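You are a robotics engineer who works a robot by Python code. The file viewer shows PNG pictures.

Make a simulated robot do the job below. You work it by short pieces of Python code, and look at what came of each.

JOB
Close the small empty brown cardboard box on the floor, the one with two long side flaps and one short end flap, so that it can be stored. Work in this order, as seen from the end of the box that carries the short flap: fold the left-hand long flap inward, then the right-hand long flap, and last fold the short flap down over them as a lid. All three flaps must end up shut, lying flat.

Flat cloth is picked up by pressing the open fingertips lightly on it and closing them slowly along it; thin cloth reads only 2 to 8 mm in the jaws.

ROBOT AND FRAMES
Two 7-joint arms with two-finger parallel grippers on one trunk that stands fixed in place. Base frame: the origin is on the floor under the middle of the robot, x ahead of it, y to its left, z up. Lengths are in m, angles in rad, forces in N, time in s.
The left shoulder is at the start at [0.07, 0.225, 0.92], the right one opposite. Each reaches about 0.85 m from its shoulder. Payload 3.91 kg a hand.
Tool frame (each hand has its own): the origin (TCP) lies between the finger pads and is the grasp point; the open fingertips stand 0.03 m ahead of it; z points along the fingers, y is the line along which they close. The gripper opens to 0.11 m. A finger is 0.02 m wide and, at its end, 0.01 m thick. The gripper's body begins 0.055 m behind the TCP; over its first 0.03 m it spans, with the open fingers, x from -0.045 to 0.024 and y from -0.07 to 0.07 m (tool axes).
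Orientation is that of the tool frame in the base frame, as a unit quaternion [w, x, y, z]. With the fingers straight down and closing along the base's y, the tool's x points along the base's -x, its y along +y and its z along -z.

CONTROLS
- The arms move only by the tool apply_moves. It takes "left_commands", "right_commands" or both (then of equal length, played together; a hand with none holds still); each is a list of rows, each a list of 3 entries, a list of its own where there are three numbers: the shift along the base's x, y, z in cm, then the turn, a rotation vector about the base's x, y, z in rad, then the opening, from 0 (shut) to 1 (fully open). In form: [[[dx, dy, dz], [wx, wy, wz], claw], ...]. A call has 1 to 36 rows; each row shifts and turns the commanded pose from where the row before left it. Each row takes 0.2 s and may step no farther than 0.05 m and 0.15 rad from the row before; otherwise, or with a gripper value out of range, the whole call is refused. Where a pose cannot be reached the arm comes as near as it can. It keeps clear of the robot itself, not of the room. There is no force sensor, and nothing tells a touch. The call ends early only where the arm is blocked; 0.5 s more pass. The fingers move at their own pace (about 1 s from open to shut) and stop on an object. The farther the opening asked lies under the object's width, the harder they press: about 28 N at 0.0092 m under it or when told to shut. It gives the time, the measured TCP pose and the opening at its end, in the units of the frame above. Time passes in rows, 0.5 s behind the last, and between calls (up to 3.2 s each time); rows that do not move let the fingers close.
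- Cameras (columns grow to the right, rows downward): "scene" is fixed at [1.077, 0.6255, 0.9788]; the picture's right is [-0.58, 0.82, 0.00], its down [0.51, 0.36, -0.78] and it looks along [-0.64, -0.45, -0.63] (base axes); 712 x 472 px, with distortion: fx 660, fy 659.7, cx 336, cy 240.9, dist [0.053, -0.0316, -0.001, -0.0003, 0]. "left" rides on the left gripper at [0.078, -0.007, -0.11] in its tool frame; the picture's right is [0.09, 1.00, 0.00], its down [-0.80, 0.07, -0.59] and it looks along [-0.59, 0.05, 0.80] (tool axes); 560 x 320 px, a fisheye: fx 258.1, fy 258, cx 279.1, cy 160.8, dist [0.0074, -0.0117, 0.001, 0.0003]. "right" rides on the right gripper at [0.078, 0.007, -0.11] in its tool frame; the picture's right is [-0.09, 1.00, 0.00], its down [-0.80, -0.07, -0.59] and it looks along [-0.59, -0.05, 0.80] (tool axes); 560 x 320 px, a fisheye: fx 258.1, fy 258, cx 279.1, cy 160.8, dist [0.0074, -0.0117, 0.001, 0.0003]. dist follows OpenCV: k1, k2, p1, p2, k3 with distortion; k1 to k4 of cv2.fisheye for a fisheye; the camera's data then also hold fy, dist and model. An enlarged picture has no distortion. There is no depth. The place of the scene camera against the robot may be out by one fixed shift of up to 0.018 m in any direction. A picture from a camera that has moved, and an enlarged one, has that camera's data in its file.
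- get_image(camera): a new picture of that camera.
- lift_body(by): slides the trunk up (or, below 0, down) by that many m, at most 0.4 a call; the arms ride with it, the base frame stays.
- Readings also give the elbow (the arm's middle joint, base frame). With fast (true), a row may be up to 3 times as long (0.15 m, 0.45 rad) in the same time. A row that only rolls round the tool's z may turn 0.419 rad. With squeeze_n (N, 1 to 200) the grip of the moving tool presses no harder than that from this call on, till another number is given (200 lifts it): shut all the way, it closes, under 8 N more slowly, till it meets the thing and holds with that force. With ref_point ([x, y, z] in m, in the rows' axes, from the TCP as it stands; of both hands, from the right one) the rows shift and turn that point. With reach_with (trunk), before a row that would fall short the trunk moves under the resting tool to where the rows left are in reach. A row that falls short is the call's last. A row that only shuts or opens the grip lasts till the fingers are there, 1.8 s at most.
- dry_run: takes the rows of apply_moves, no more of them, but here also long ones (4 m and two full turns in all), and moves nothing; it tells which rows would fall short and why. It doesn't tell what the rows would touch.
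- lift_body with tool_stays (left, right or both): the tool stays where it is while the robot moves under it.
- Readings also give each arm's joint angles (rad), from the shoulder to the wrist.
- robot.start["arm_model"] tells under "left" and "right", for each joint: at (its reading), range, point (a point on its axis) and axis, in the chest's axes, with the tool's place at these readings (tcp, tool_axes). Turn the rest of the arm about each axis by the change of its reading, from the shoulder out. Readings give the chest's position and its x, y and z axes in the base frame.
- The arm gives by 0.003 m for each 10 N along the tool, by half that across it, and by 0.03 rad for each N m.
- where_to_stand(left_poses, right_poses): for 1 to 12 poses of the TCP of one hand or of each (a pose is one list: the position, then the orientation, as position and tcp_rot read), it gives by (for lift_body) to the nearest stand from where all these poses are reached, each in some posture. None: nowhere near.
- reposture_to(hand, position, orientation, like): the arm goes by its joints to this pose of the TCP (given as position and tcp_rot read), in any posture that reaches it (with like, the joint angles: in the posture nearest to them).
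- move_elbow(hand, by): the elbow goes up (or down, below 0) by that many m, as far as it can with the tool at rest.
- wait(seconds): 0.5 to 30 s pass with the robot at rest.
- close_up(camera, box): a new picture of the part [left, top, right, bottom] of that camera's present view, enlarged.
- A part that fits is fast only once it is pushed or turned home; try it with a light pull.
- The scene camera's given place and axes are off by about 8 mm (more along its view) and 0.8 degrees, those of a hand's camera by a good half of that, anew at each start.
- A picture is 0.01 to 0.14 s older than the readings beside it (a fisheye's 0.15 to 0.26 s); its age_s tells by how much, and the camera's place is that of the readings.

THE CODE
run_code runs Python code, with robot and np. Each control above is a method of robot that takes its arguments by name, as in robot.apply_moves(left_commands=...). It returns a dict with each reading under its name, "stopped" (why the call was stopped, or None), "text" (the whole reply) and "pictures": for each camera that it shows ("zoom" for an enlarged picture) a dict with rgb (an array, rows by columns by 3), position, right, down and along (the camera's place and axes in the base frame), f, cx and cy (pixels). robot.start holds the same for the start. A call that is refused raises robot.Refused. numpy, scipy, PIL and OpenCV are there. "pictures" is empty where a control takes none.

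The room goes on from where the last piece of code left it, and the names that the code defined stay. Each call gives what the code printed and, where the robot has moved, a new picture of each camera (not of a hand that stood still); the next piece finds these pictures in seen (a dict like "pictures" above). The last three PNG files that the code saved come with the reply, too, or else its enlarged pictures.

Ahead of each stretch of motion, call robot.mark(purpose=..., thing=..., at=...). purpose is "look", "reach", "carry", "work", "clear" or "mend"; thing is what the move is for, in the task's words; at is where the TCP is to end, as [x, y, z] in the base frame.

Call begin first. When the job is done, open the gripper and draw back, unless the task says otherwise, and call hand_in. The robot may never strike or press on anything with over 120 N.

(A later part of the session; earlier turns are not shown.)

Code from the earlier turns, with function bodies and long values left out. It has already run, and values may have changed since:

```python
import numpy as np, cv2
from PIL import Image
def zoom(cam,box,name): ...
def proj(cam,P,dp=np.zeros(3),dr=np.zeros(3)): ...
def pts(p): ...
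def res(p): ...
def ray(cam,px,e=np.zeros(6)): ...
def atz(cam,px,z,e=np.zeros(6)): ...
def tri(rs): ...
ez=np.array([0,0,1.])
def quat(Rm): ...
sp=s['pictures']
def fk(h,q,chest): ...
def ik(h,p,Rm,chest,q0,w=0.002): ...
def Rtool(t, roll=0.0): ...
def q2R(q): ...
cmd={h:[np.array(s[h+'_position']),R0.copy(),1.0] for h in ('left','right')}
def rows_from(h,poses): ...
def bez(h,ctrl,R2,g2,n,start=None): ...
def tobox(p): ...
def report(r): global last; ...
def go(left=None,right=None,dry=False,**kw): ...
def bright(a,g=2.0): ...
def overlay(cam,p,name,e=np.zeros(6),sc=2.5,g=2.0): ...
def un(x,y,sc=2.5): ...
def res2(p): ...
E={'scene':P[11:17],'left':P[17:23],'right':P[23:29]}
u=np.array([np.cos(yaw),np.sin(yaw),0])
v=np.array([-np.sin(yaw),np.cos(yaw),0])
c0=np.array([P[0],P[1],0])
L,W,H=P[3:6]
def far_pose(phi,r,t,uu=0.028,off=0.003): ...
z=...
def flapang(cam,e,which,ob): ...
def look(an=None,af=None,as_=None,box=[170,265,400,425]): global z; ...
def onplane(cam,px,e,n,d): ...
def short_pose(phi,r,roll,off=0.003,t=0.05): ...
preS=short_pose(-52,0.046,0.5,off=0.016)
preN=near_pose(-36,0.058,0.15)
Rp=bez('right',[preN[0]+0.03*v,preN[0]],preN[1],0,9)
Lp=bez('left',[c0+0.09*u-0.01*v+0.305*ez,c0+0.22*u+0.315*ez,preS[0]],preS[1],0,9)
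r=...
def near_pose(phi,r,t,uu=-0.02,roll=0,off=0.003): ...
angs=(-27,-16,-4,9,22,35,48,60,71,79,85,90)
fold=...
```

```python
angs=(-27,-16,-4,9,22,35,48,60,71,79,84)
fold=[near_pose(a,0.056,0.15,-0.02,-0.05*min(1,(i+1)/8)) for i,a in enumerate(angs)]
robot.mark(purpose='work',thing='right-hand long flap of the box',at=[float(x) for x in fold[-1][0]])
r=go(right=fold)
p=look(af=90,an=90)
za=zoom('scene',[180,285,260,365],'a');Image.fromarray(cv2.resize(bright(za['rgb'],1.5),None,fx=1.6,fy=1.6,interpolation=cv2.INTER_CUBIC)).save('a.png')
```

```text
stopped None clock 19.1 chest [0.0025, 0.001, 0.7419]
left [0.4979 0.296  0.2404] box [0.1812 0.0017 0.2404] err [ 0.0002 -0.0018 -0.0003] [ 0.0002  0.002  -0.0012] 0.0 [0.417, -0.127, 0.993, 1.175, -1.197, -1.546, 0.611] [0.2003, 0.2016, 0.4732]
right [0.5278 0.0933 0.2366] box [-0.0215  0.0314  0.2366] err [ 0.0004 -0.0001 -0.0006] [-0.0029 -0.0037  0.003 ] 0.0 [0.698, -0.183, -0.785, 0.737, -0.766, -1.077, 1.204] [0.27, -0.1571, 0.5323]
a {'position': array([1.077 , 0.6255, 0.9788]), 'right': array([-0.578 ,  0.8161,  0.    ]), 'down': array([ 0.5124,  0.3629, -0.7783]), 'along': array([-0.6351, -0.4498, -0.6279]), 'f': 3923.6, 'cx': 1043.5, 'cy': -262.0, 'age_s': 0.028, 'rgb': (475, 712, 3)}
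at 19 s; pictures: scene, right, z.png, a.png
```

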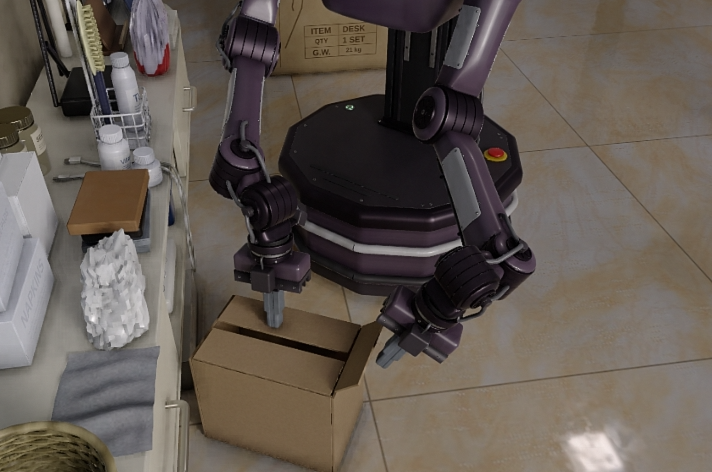

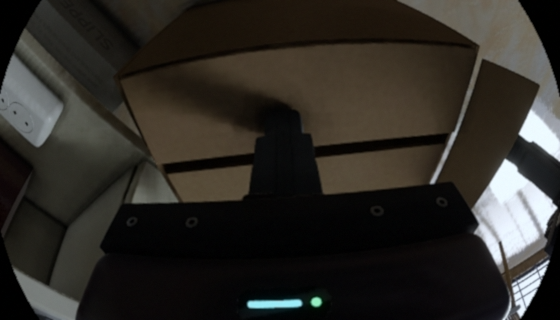

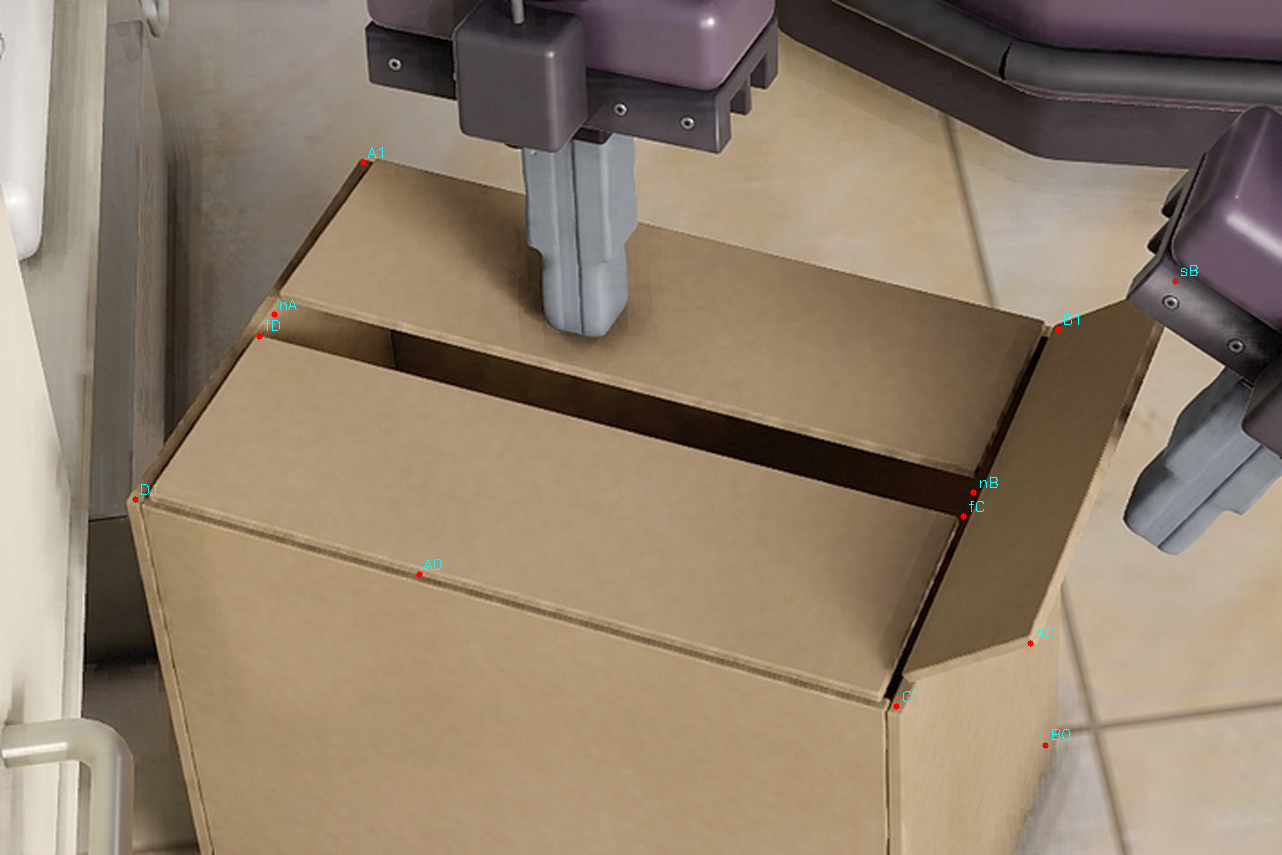

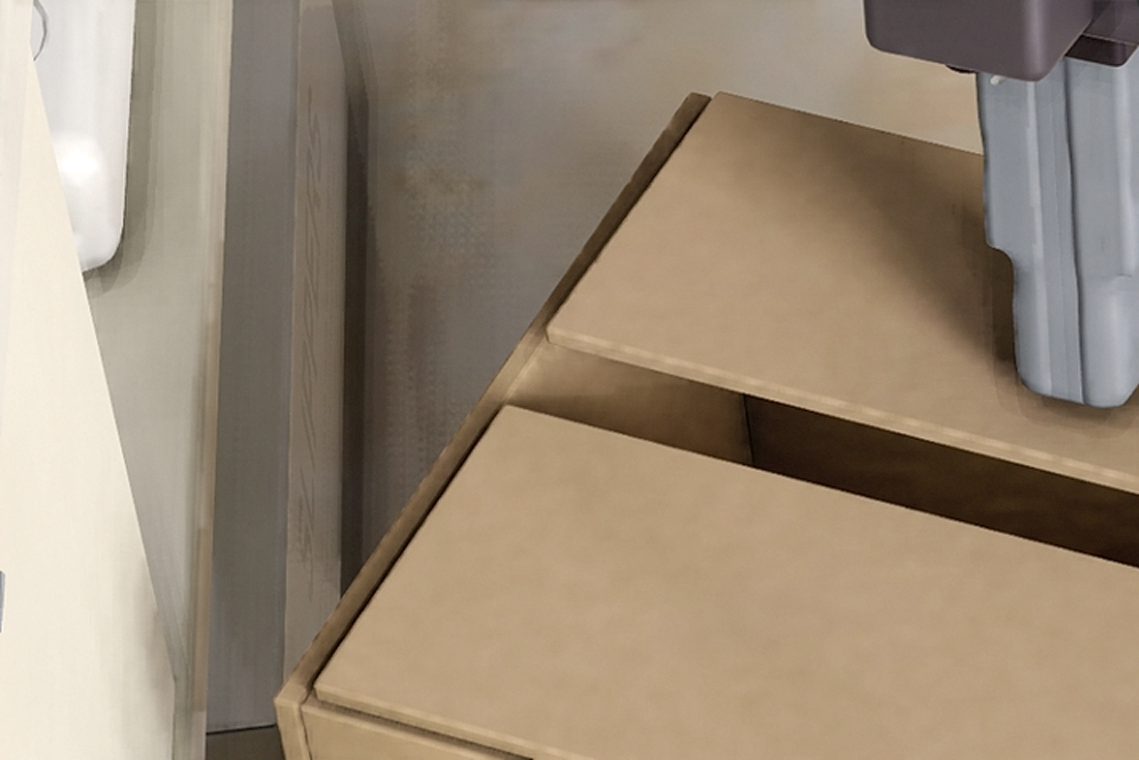

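```python
for nm,px in (('far hinge',(316,685)),('far tip',(504,405)),('near tip',(549,326)),('near hinge',(719,93))):
    print(nm,onplane(za,un(*px,1.6),E['scene'],u,-L/2+0.005))
for nm,px in (('far hinge',(880,696)),('far tip',(957,517)),('near tip',(975,471)),('near hinge',(1043,321))):
    print(nm,onplane(z,un(*px,1.8),E['scene'],u,L/2-0.005))
```

```text
far hinge [-0.1117 -0.0744  0.2034]
far tip [-0.1117 -0.008   0.2035]
near tip [-0.1117  0.0095  0.2059]
near hinge [-0.1117  0.076   0.2019]
far hinge [ 0.1117 -0.0744  0.2012]
far tip [ 0.1117 -0.0073  0.2018]
near tip [0.1117 0.0093 0.2038]
near hinge [0.1117 0.0764 0.2007]
at 19 s; pictures: none, as the robot has not moved
```

```python
p5=[near_pose(87.4,0.056,0.15,-0.02,-0.05)]
robot.mark(purpose='work',thing='right-hand long flap of the box',at=[float(x) for x in p5[-1][0]])
r=go(right=p5)
za=zoom('scene',[180,285,260,365],'a')
sf=[short_pose(a,rr,ro,off) for a,rr,ro,off in ((-51,0.042,0.5,0.008),(-42,0.040,0.48,0.005),(-30,0.040,0.44,0.003),(-16,0.040,0.39,0.003),(0,0.040,0.33,0.003),(16,0.040,0.27,0.003),(32,0.041,0.21,0.003),(47,0.041,0.15,0.003),(60,0.042,0.09,0.003),(72,0.042,0.04,0.003),(80,0.042,0.0,0.003))]
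prb=np.array([0.41,0.02,0.32])
Rp=bez('right',[cmd['right'][0]+0.09*ez,prb],Rtool(0.15),0,len(sf))
Rp=[(a,b,1.0 if i>=3 else 0) for i,(a,b,g) in enumerate(Rp)]
go(sf,Rp,dry=True)
Image.fromarray(cv2.resize(bright(za['rgb'],1.5),None,fx=1.6,fy=1.6,interpolation=cv2.INTER_CUBIC)).save('a.png')
```

```text
stopped None clock 19.6 chest [0.0023, 0.001, 0.7419]
left [0.4979 0.2959 0.2405] box [0.1811 0.0018 0.2405] err [ 0.0002 -0.0019 -0.0002] [ 0.0002  0.002  -0.0012] 0.0 [0.419, -0.127, 0.993, 1.173, -1.197, -1.546, 0.611] [0.2003, 0.2016, 0.4732]
right [0.5283 0.0923 0.235 ] box [-0.0226  0.0312  0.235 ] err [ 0.0005 -0.0012 -0.    ] [-0.0029 -0.0037  0.003 ] 0.0 [0.698, -0.185, -0.791, 0.73, -0.759, -1.07, 1.201] [0.27, -0.1571, 0.5323]
a {'position': array([1.077 , 0.6255, 0.9788]), 'right': array([-0.578 ,  0.8161,  0.    ]), 'down': array([ 0.5124,  0.3629, -0.7783]), 'along': array([-0.6351, -0.4498, -0.6279]), 'f': 3923.6, 'cx': 1043.5, 'cy': -262.0, 'age_s': 0.043, 'rgb': (475, 712, 3)}
DRY every row is in reach
at 20 s; pictures: scene, a.png
```

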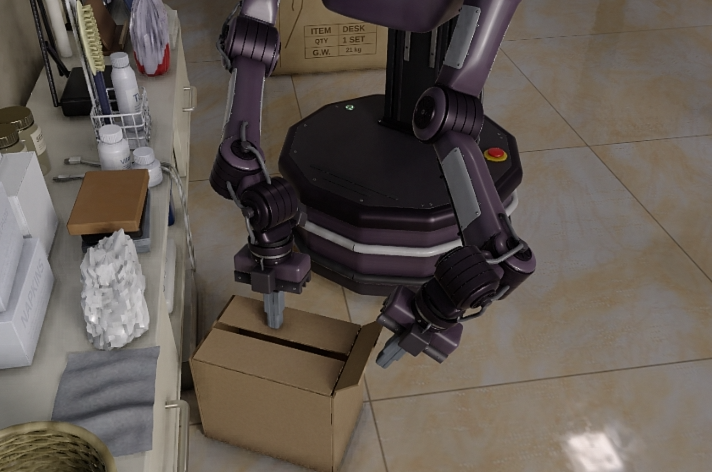

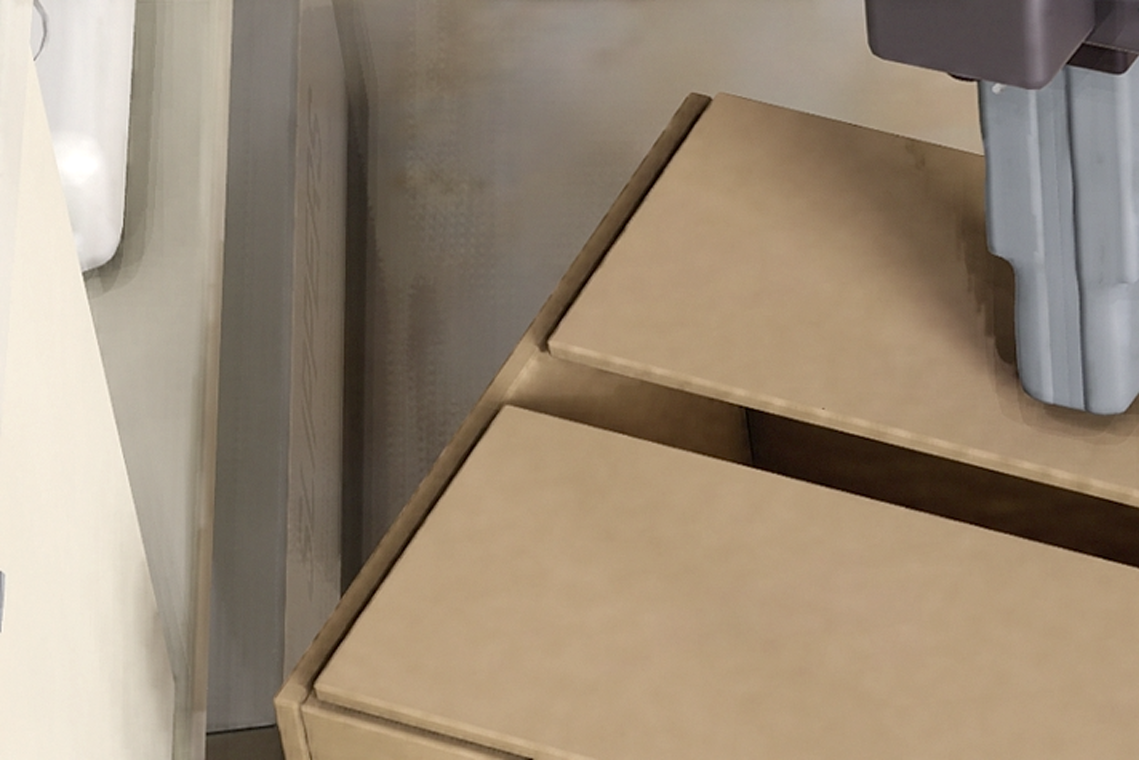

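```python
print('near tip',onplane(za,un(551,340,1.6),E['scene'],u,-L/2+0.005))
robot.mark(purpose='work',thing='short flap of the box (right hand draws back)',at=[float(x) for x in sf[-1][0]])
r=go(sf,Rp)
p=look(af=90,an=90,as_=90)
zb=zoom('scene',[280,315,380,410],'b');Image.fromarray(cv2.resize(bright(zb['rgb'],1.5),None,fx=1.6,fy=1.6,interpolation=cv2.INTER_CUBIC)).save('b.png')
```

```text
near tip [-0.1117  0.0094  0.2025]
stopped None clock 23.8 chest [0.0032, 0.0003, 0.7406]
left [0.5252 0.201  0.2419] box [0.0824 0.0029 0.2419] err [-0.0011 -0.0013 -0.0012] [-0.0009 -0.0027  0.0007] 0.0 [0.288, 0.066, -0.007, 1.279, -0.754, -1.494, 1.033] [0.1756, 0.2447, 0.4601]
right [0.4115 0.0212 0.3201] box [-0.0571  0.1635  0.3201] err [0.0015 0.0012 0.0001] [ 0.0022 -0.0014  0.0014] 0.11 [1.307, 0.213, -1.789, 1.625, -1.232, -0.41, 2.66] [0.357, -0.2685, 0.6587]
b {'position': array([1.077 , 0.6255, 0.9788]), 'right': array([-0.578 ,  0.8161,  0.    ]), 'down': array([ 0.5124,  0.3629, -0.7783]), 'along': array([-0.6351, -0.4498, -0.6279]), 'f': 3311.1, 'cx': 386.0, 'cy': -371.9, 'age_s': 0.037, 'rgb': (475, 712, 3)}
at 24 s; pictures: scene, right, left, z.png, b.png
```

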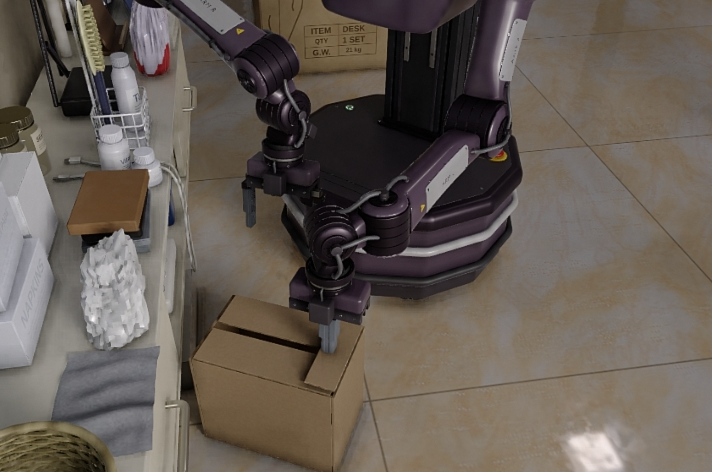

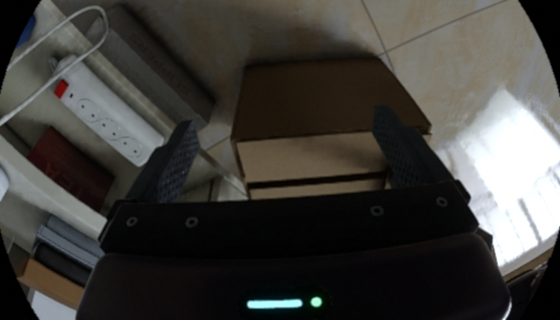

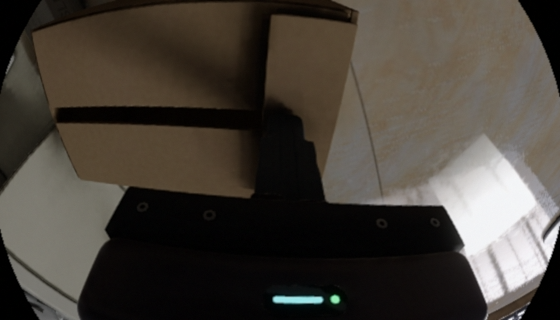

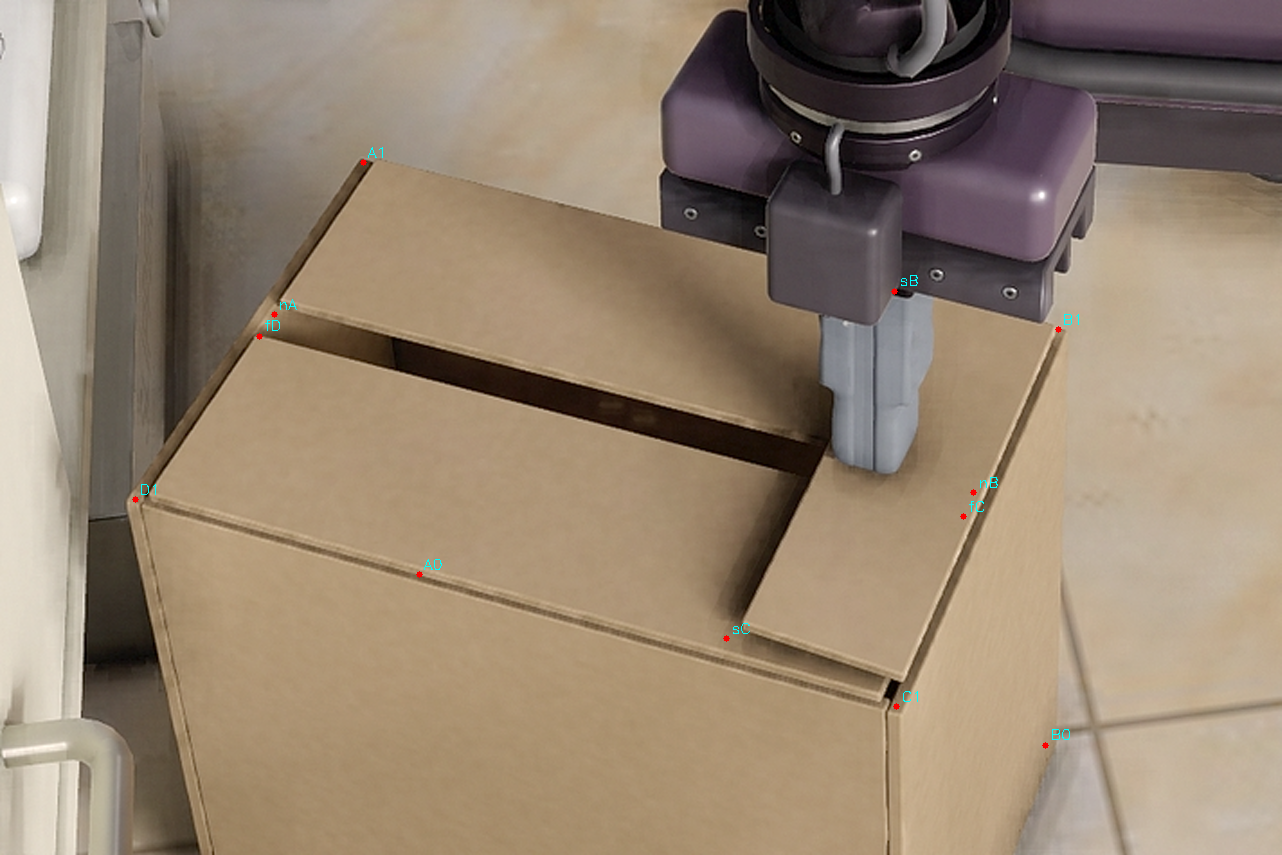

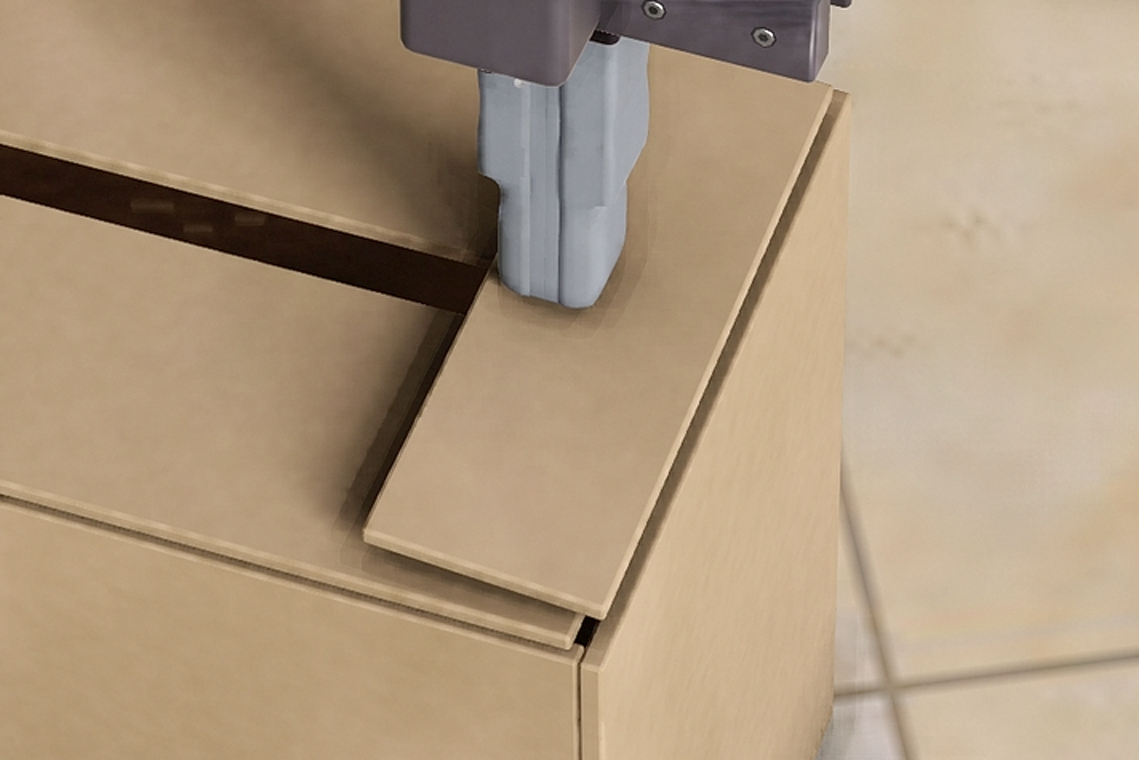

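```python
for vv in (-0.068,-0.070):
    a=onplane(zb,un(365,527,1.6),E['scene'],v,vv);b=onplane(zb,un(607,607,1.6),E['scene'],v,vv);print(a,b,np.degrees(np.arctan2(a[2]-b[2],b[0]-a[0])))
a=onplane(zb,un(10,483,1.6),E['scene'],v,-0.074);b=onplane(zb,un(569,635,1.6),E['scene'],v,-0.074);print(a,b,np.degrees(np.arctan2(a[2]-b[2],b[0]-a[0])))
print(onplane(zb,un(832,86,1.6),E['scene'],u,0.116),onplane(zb,un(607,607,1.6),E['scene'],u,0.116))
```

```text
[ 0.0697 -0.068   0.2096] [ 0.1168 -0.068   0.2053] 5.14529853620738
[ 0.0706 -0.07    0.2122] [ 0.1175 -0.07    0.208 ] 5.145298536207417
[ 0.0005 -0.074   0.2025] [ 0.1115 -0.074   0.2024] 0.0514525452276475
[0.116  0.0751 0.2014] [ 0.116  -0.0657  0.2024]
at 24 s; pictures: none, as the robot has not moved
```

```python
p6=[short_pose(84.5,0.042,0.0),short_pose(87,0.042,0.0)]
robot.mark(purpose='work',thing='short flap of the box',at=[float(x) for x in p6[-1][0]])
r=go(p6)
zb=zoom('scene',[280,315,380,410],'b');Image.fromarray(cv2.resize(bright(zb['rgb'],1.5),None,fx=1.6,fy=1.6,interpolation=cv2.INTER_CUBIC)).save('b.png')
```

```text
stopped None clock 24.4 chest [0.0029, 0.0002, 0.7406]
left [0.5263 0.2019 0.2381] box [0.0829 0.0016 0.2381] err [-0.0003  0.0005  0.    ] [-0.0029 -0.003   0.0006] 0.0 [0.291, 0.072, -0.016, 1.265, -0.747, -1.48, 1.031] [0.1761, 0.245, 0.4583]
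right [0.4118 0.0215 0.3205] box [-0.0569  0.1632  0.3205] err [0.0018 0.0015 0.0005] [0.0019 0.0006 0.0014] 0.11 [1.307, 0.211, -1.789, 1.621, -1.232, -0.407, 2.66] [0.3558, -0.2682, 0.6574]
b {'position': array([1.077 , 0.6255, 0.9788]), 'right': array([-0.578 ,  0.8161,  0.    ]), 'down': array([ 0.5124,  0.3629, -0.7783]), 'along': array([-0.6351, -0.4498, -0.6279]), 'f': 3311.1, 'cx': 386.0, 'cy': -371.9, 'age_s': 0.045, 'rgb': (475, 712, 3)}
at 24 s; pictures: scene, left, b.png
```

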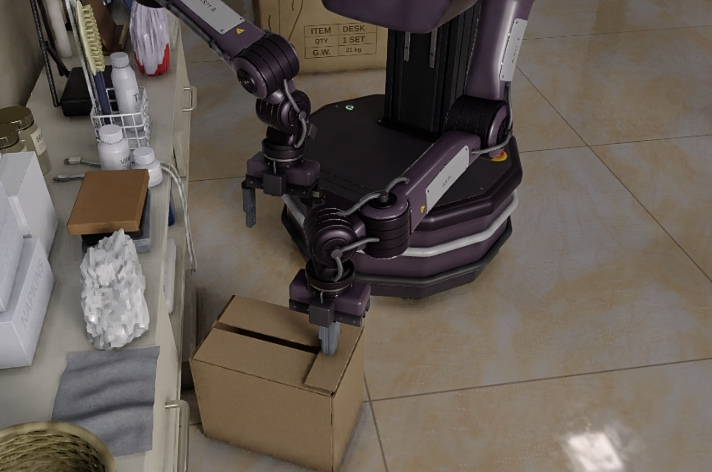

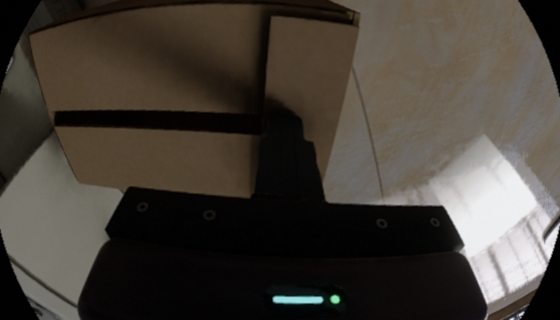

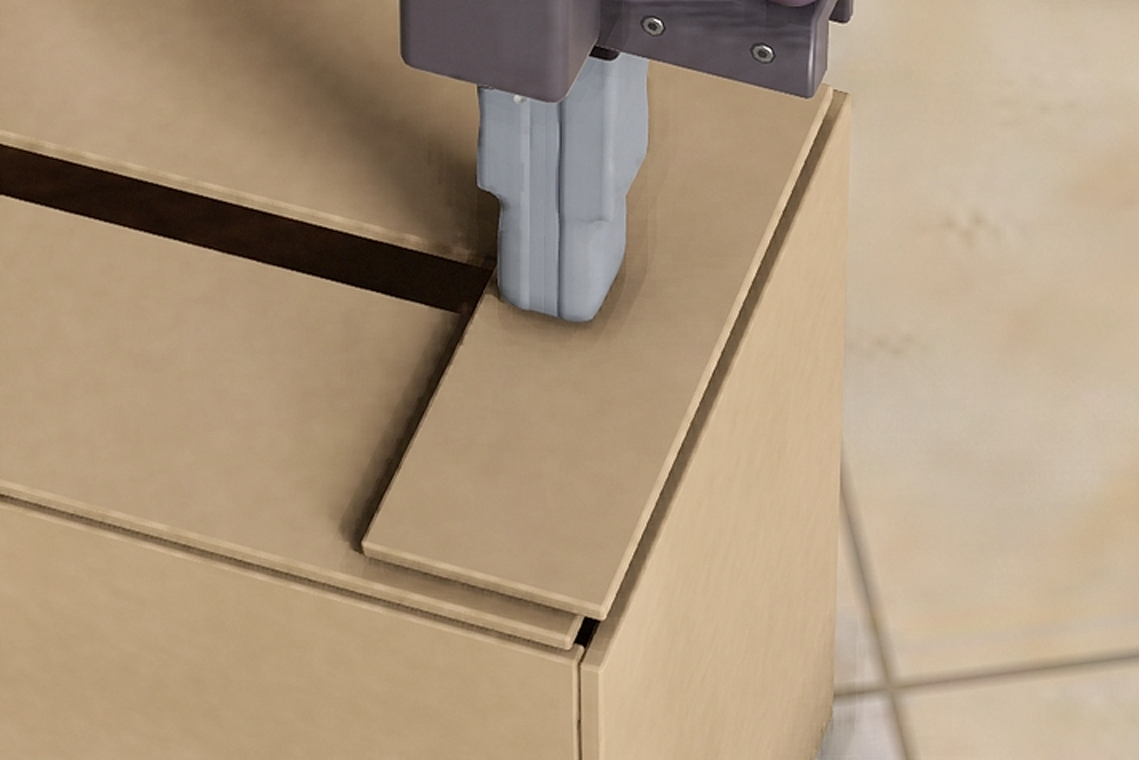

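```python
a=onplane(zb,un(363,541,1.6),E['scene'],v,-0.068);b=onplane(zb,un(607,607,1.6),E['scene'],v,-0.068);ang=np.degrees(np.arctan2(a[2]-b[2],b[0]-a[0]));print(a,b,ang)
if abs(ang)<1.5:
    pe=np.array([0.47,0.28,0.36])
    Lp=bez('left',[cmd['left'][0]+0.09*ez,pe],Rtool(0.12),0,7)
    Lp=[(a,b,1.0 if i>=2 else 0) for i,(a,b,g) in enumerate(Lp)]
    robot.mark(purpose='clear',thing='closed box',at=[float(x) for x in pe])
    r=go(Lp)
    p=look(af=90,an=90,as_=90,box=[160,260,400,472])
    zb=zoom('scene',[185,285,380,410],'b');Image.fromarray(cv2.resize(bright(zb['rgb'],1.5),None,fx=1.8,fy=1.8,interpolation=cv2.INTER_CUBIC)).save('b.png')
    now=robot.get_image(camera='scene')['pictures']['scene']['rgb']
    d=np.abs(cv2.GaussianBlur(now,(5,5),0).astype(int)-cv2.GaussianBlur(sp['scene']['rgb'],(5,5),0)).max(2)
    Image.fromarray(np.clip(d*4,0,255).astype(np.uint8)).save('d.png')
```

```text
[ 0.0691 -0.068   0.2054] [ 0.1168 -0.068   0.2053] 0.09606834461989174
DRY left hand would fall short: row 7 (row 7: the arm would meet the robot's body; short by 0.008 m and 0.0 rad; another posture of the arm reaches the last pose; with reach_with the robot looks for a place from which the rows are in reach)
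b {'position': array([1.077 , 0.6255, 0.9788]), 'right': array([-0.578 ,  0.8161,  0.    ]), 'down': array([ 0.5124,  0.3629, -0.7783]), 'along': array([-0.6351, -0.4498, -0.6279]), 'f': 2415.5, 'cx': 551.0, 'cy': -152.1, 'age_s': 0.045, 'rgb': (475, 712, 3)}
at 24 s; pictures: scene, z.png, b.png, d.png
```

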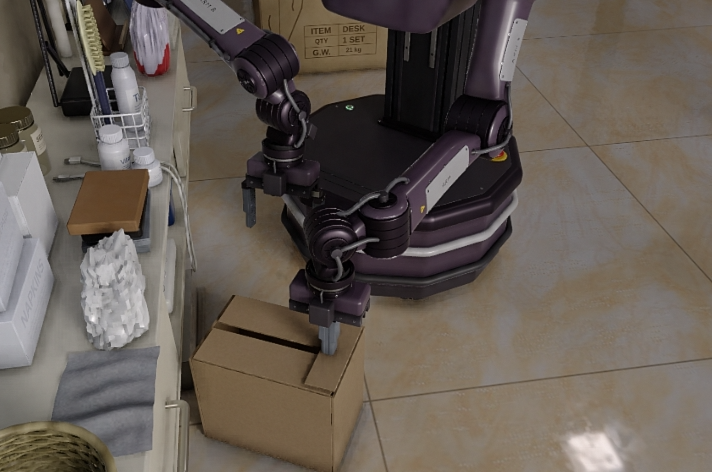

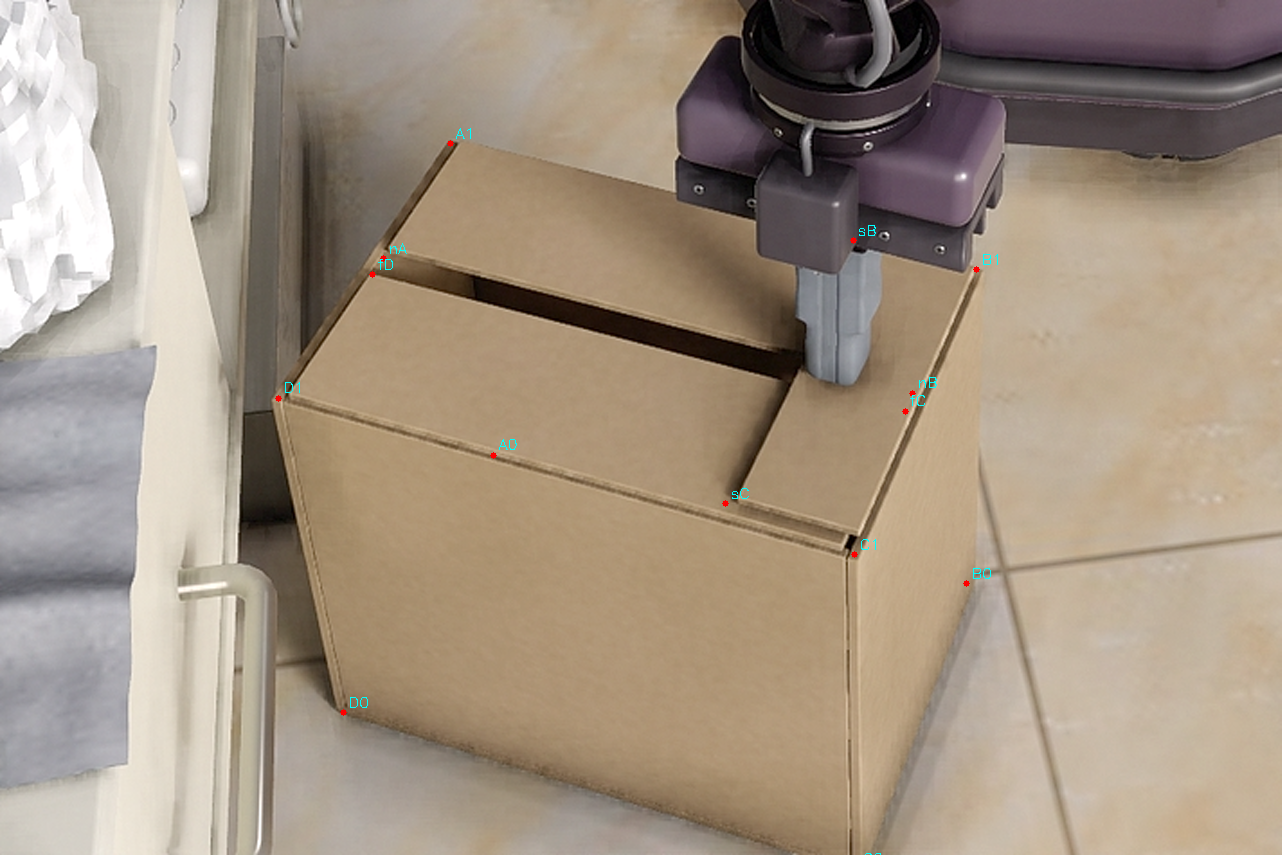

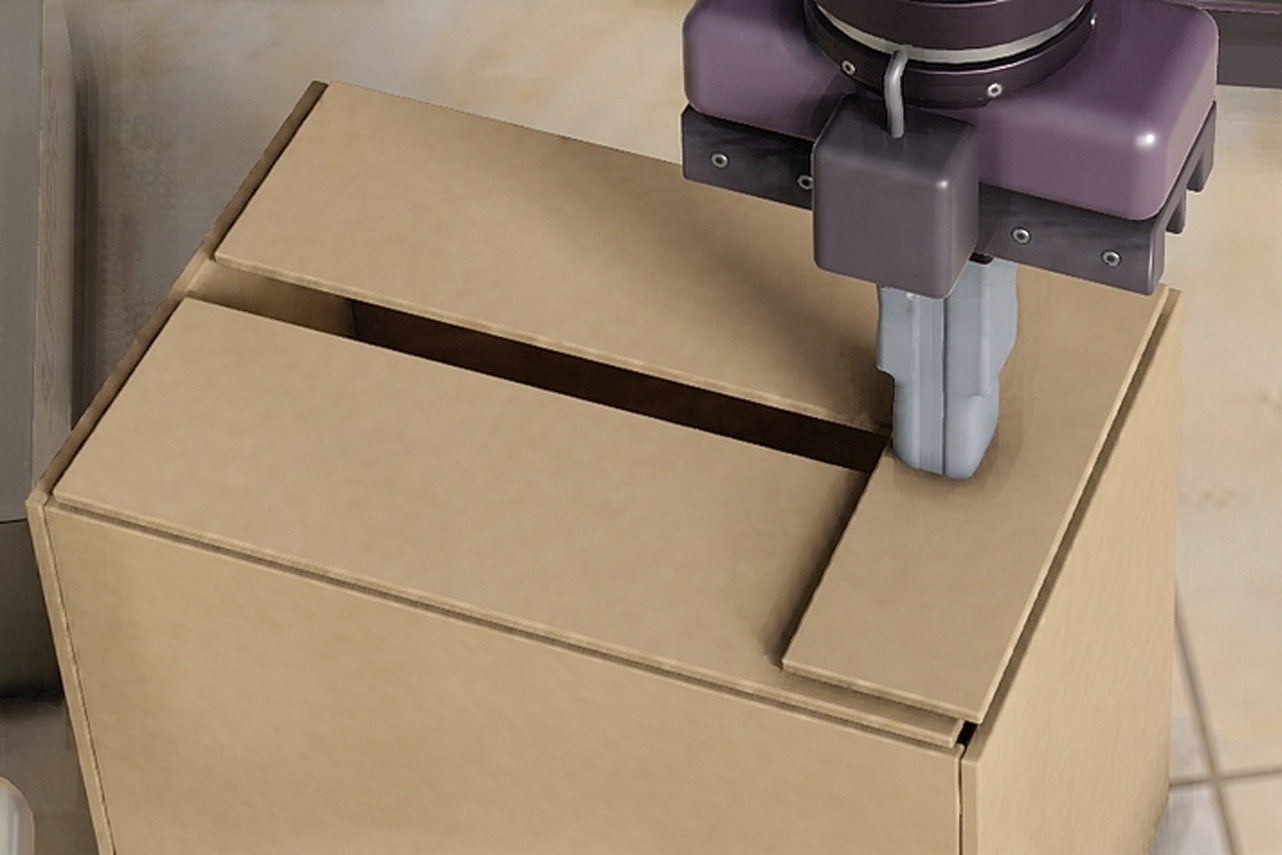

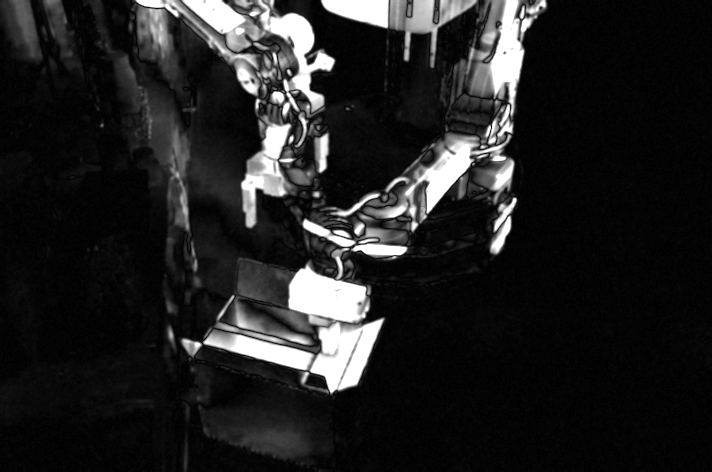

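```python
pe=np.array([0.52,0.28,0.35])
Lp=bez('left',[cmd['left'][0]+0.09*ez,pe],Rtool(0.2),0,7)
Lp=[(a,b,1.0 if i>=2 else 0) for i,(a,b,g) in enumerate(Lp)]
robot.mark(purpose='clear',thing='closed box',at=[float(x) for x in pe])
r=go(Lp)
zb=zoom('scene',[185,285,380,410],'b');Image.fromarray(cv2.resize(bright(zb['rgb'],1.5),None,fx=1.8,fy=1.8,interpolation=cv2.INTER_CUBIC)).save('b.png')
```

```text
stopped None clock 26.3 chest [0.0031, 0.0003, 0.7406]
left [0.5182 0.28   0.3503] box [ 0.16   -0.0131  0.3503] err [-0.0018  0.      0.0003] [-0.0017  0.0054 -0.0021] 0.11 [0.234, -0.052, 0.328, 1.662, -0.88, -1.723, 0.829] [0.1568, 0.2182, 0.455]
right [0.4119 0.0216 0.3204] box [-0.0569  0.163   0.3204] err [0.0019 0.0016 0.0004] [0.0019 0.0006 0.0014] 0.11 [1.307, 0.211, -1.789, 1.621, -1.232, -0.407, 2.66] [0.3558, -0.2682, 0.6574]
b {'position': array([1.077 , 0.6255, 0.9788]), 'right': array([-0.578 ,  0.8161,  0.    ]), 'down': array([ 0.5124,  0.3629, -0.7783]), 'along': array([-0.6351, -0.4498, -0.6279]), 'f': 2415.5, 'cx': 551.0, 'cy': -152.1, 'age_s': 0.023, 'rgb': (475, 712, 3)}
at 26 s; pictures: scene, left, b.png
```

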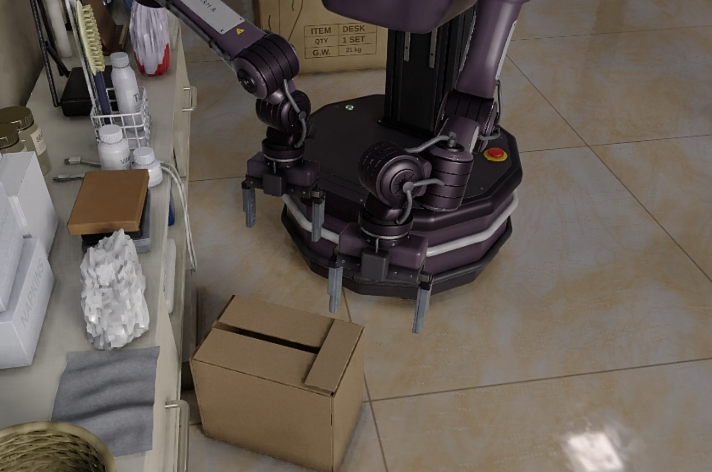

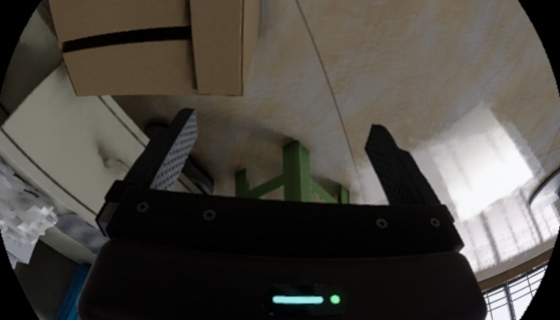

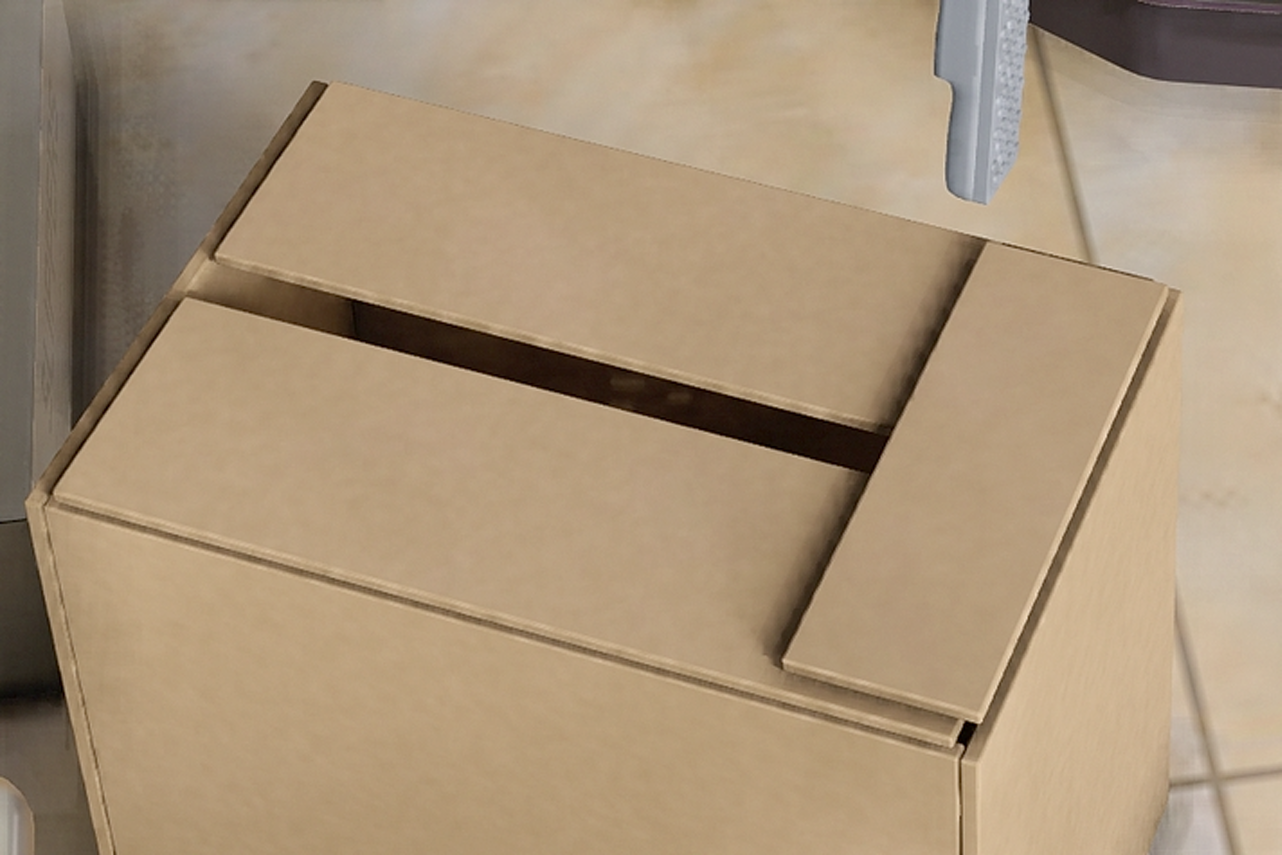

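Request:
hand_in()

```text
Handed in.
```

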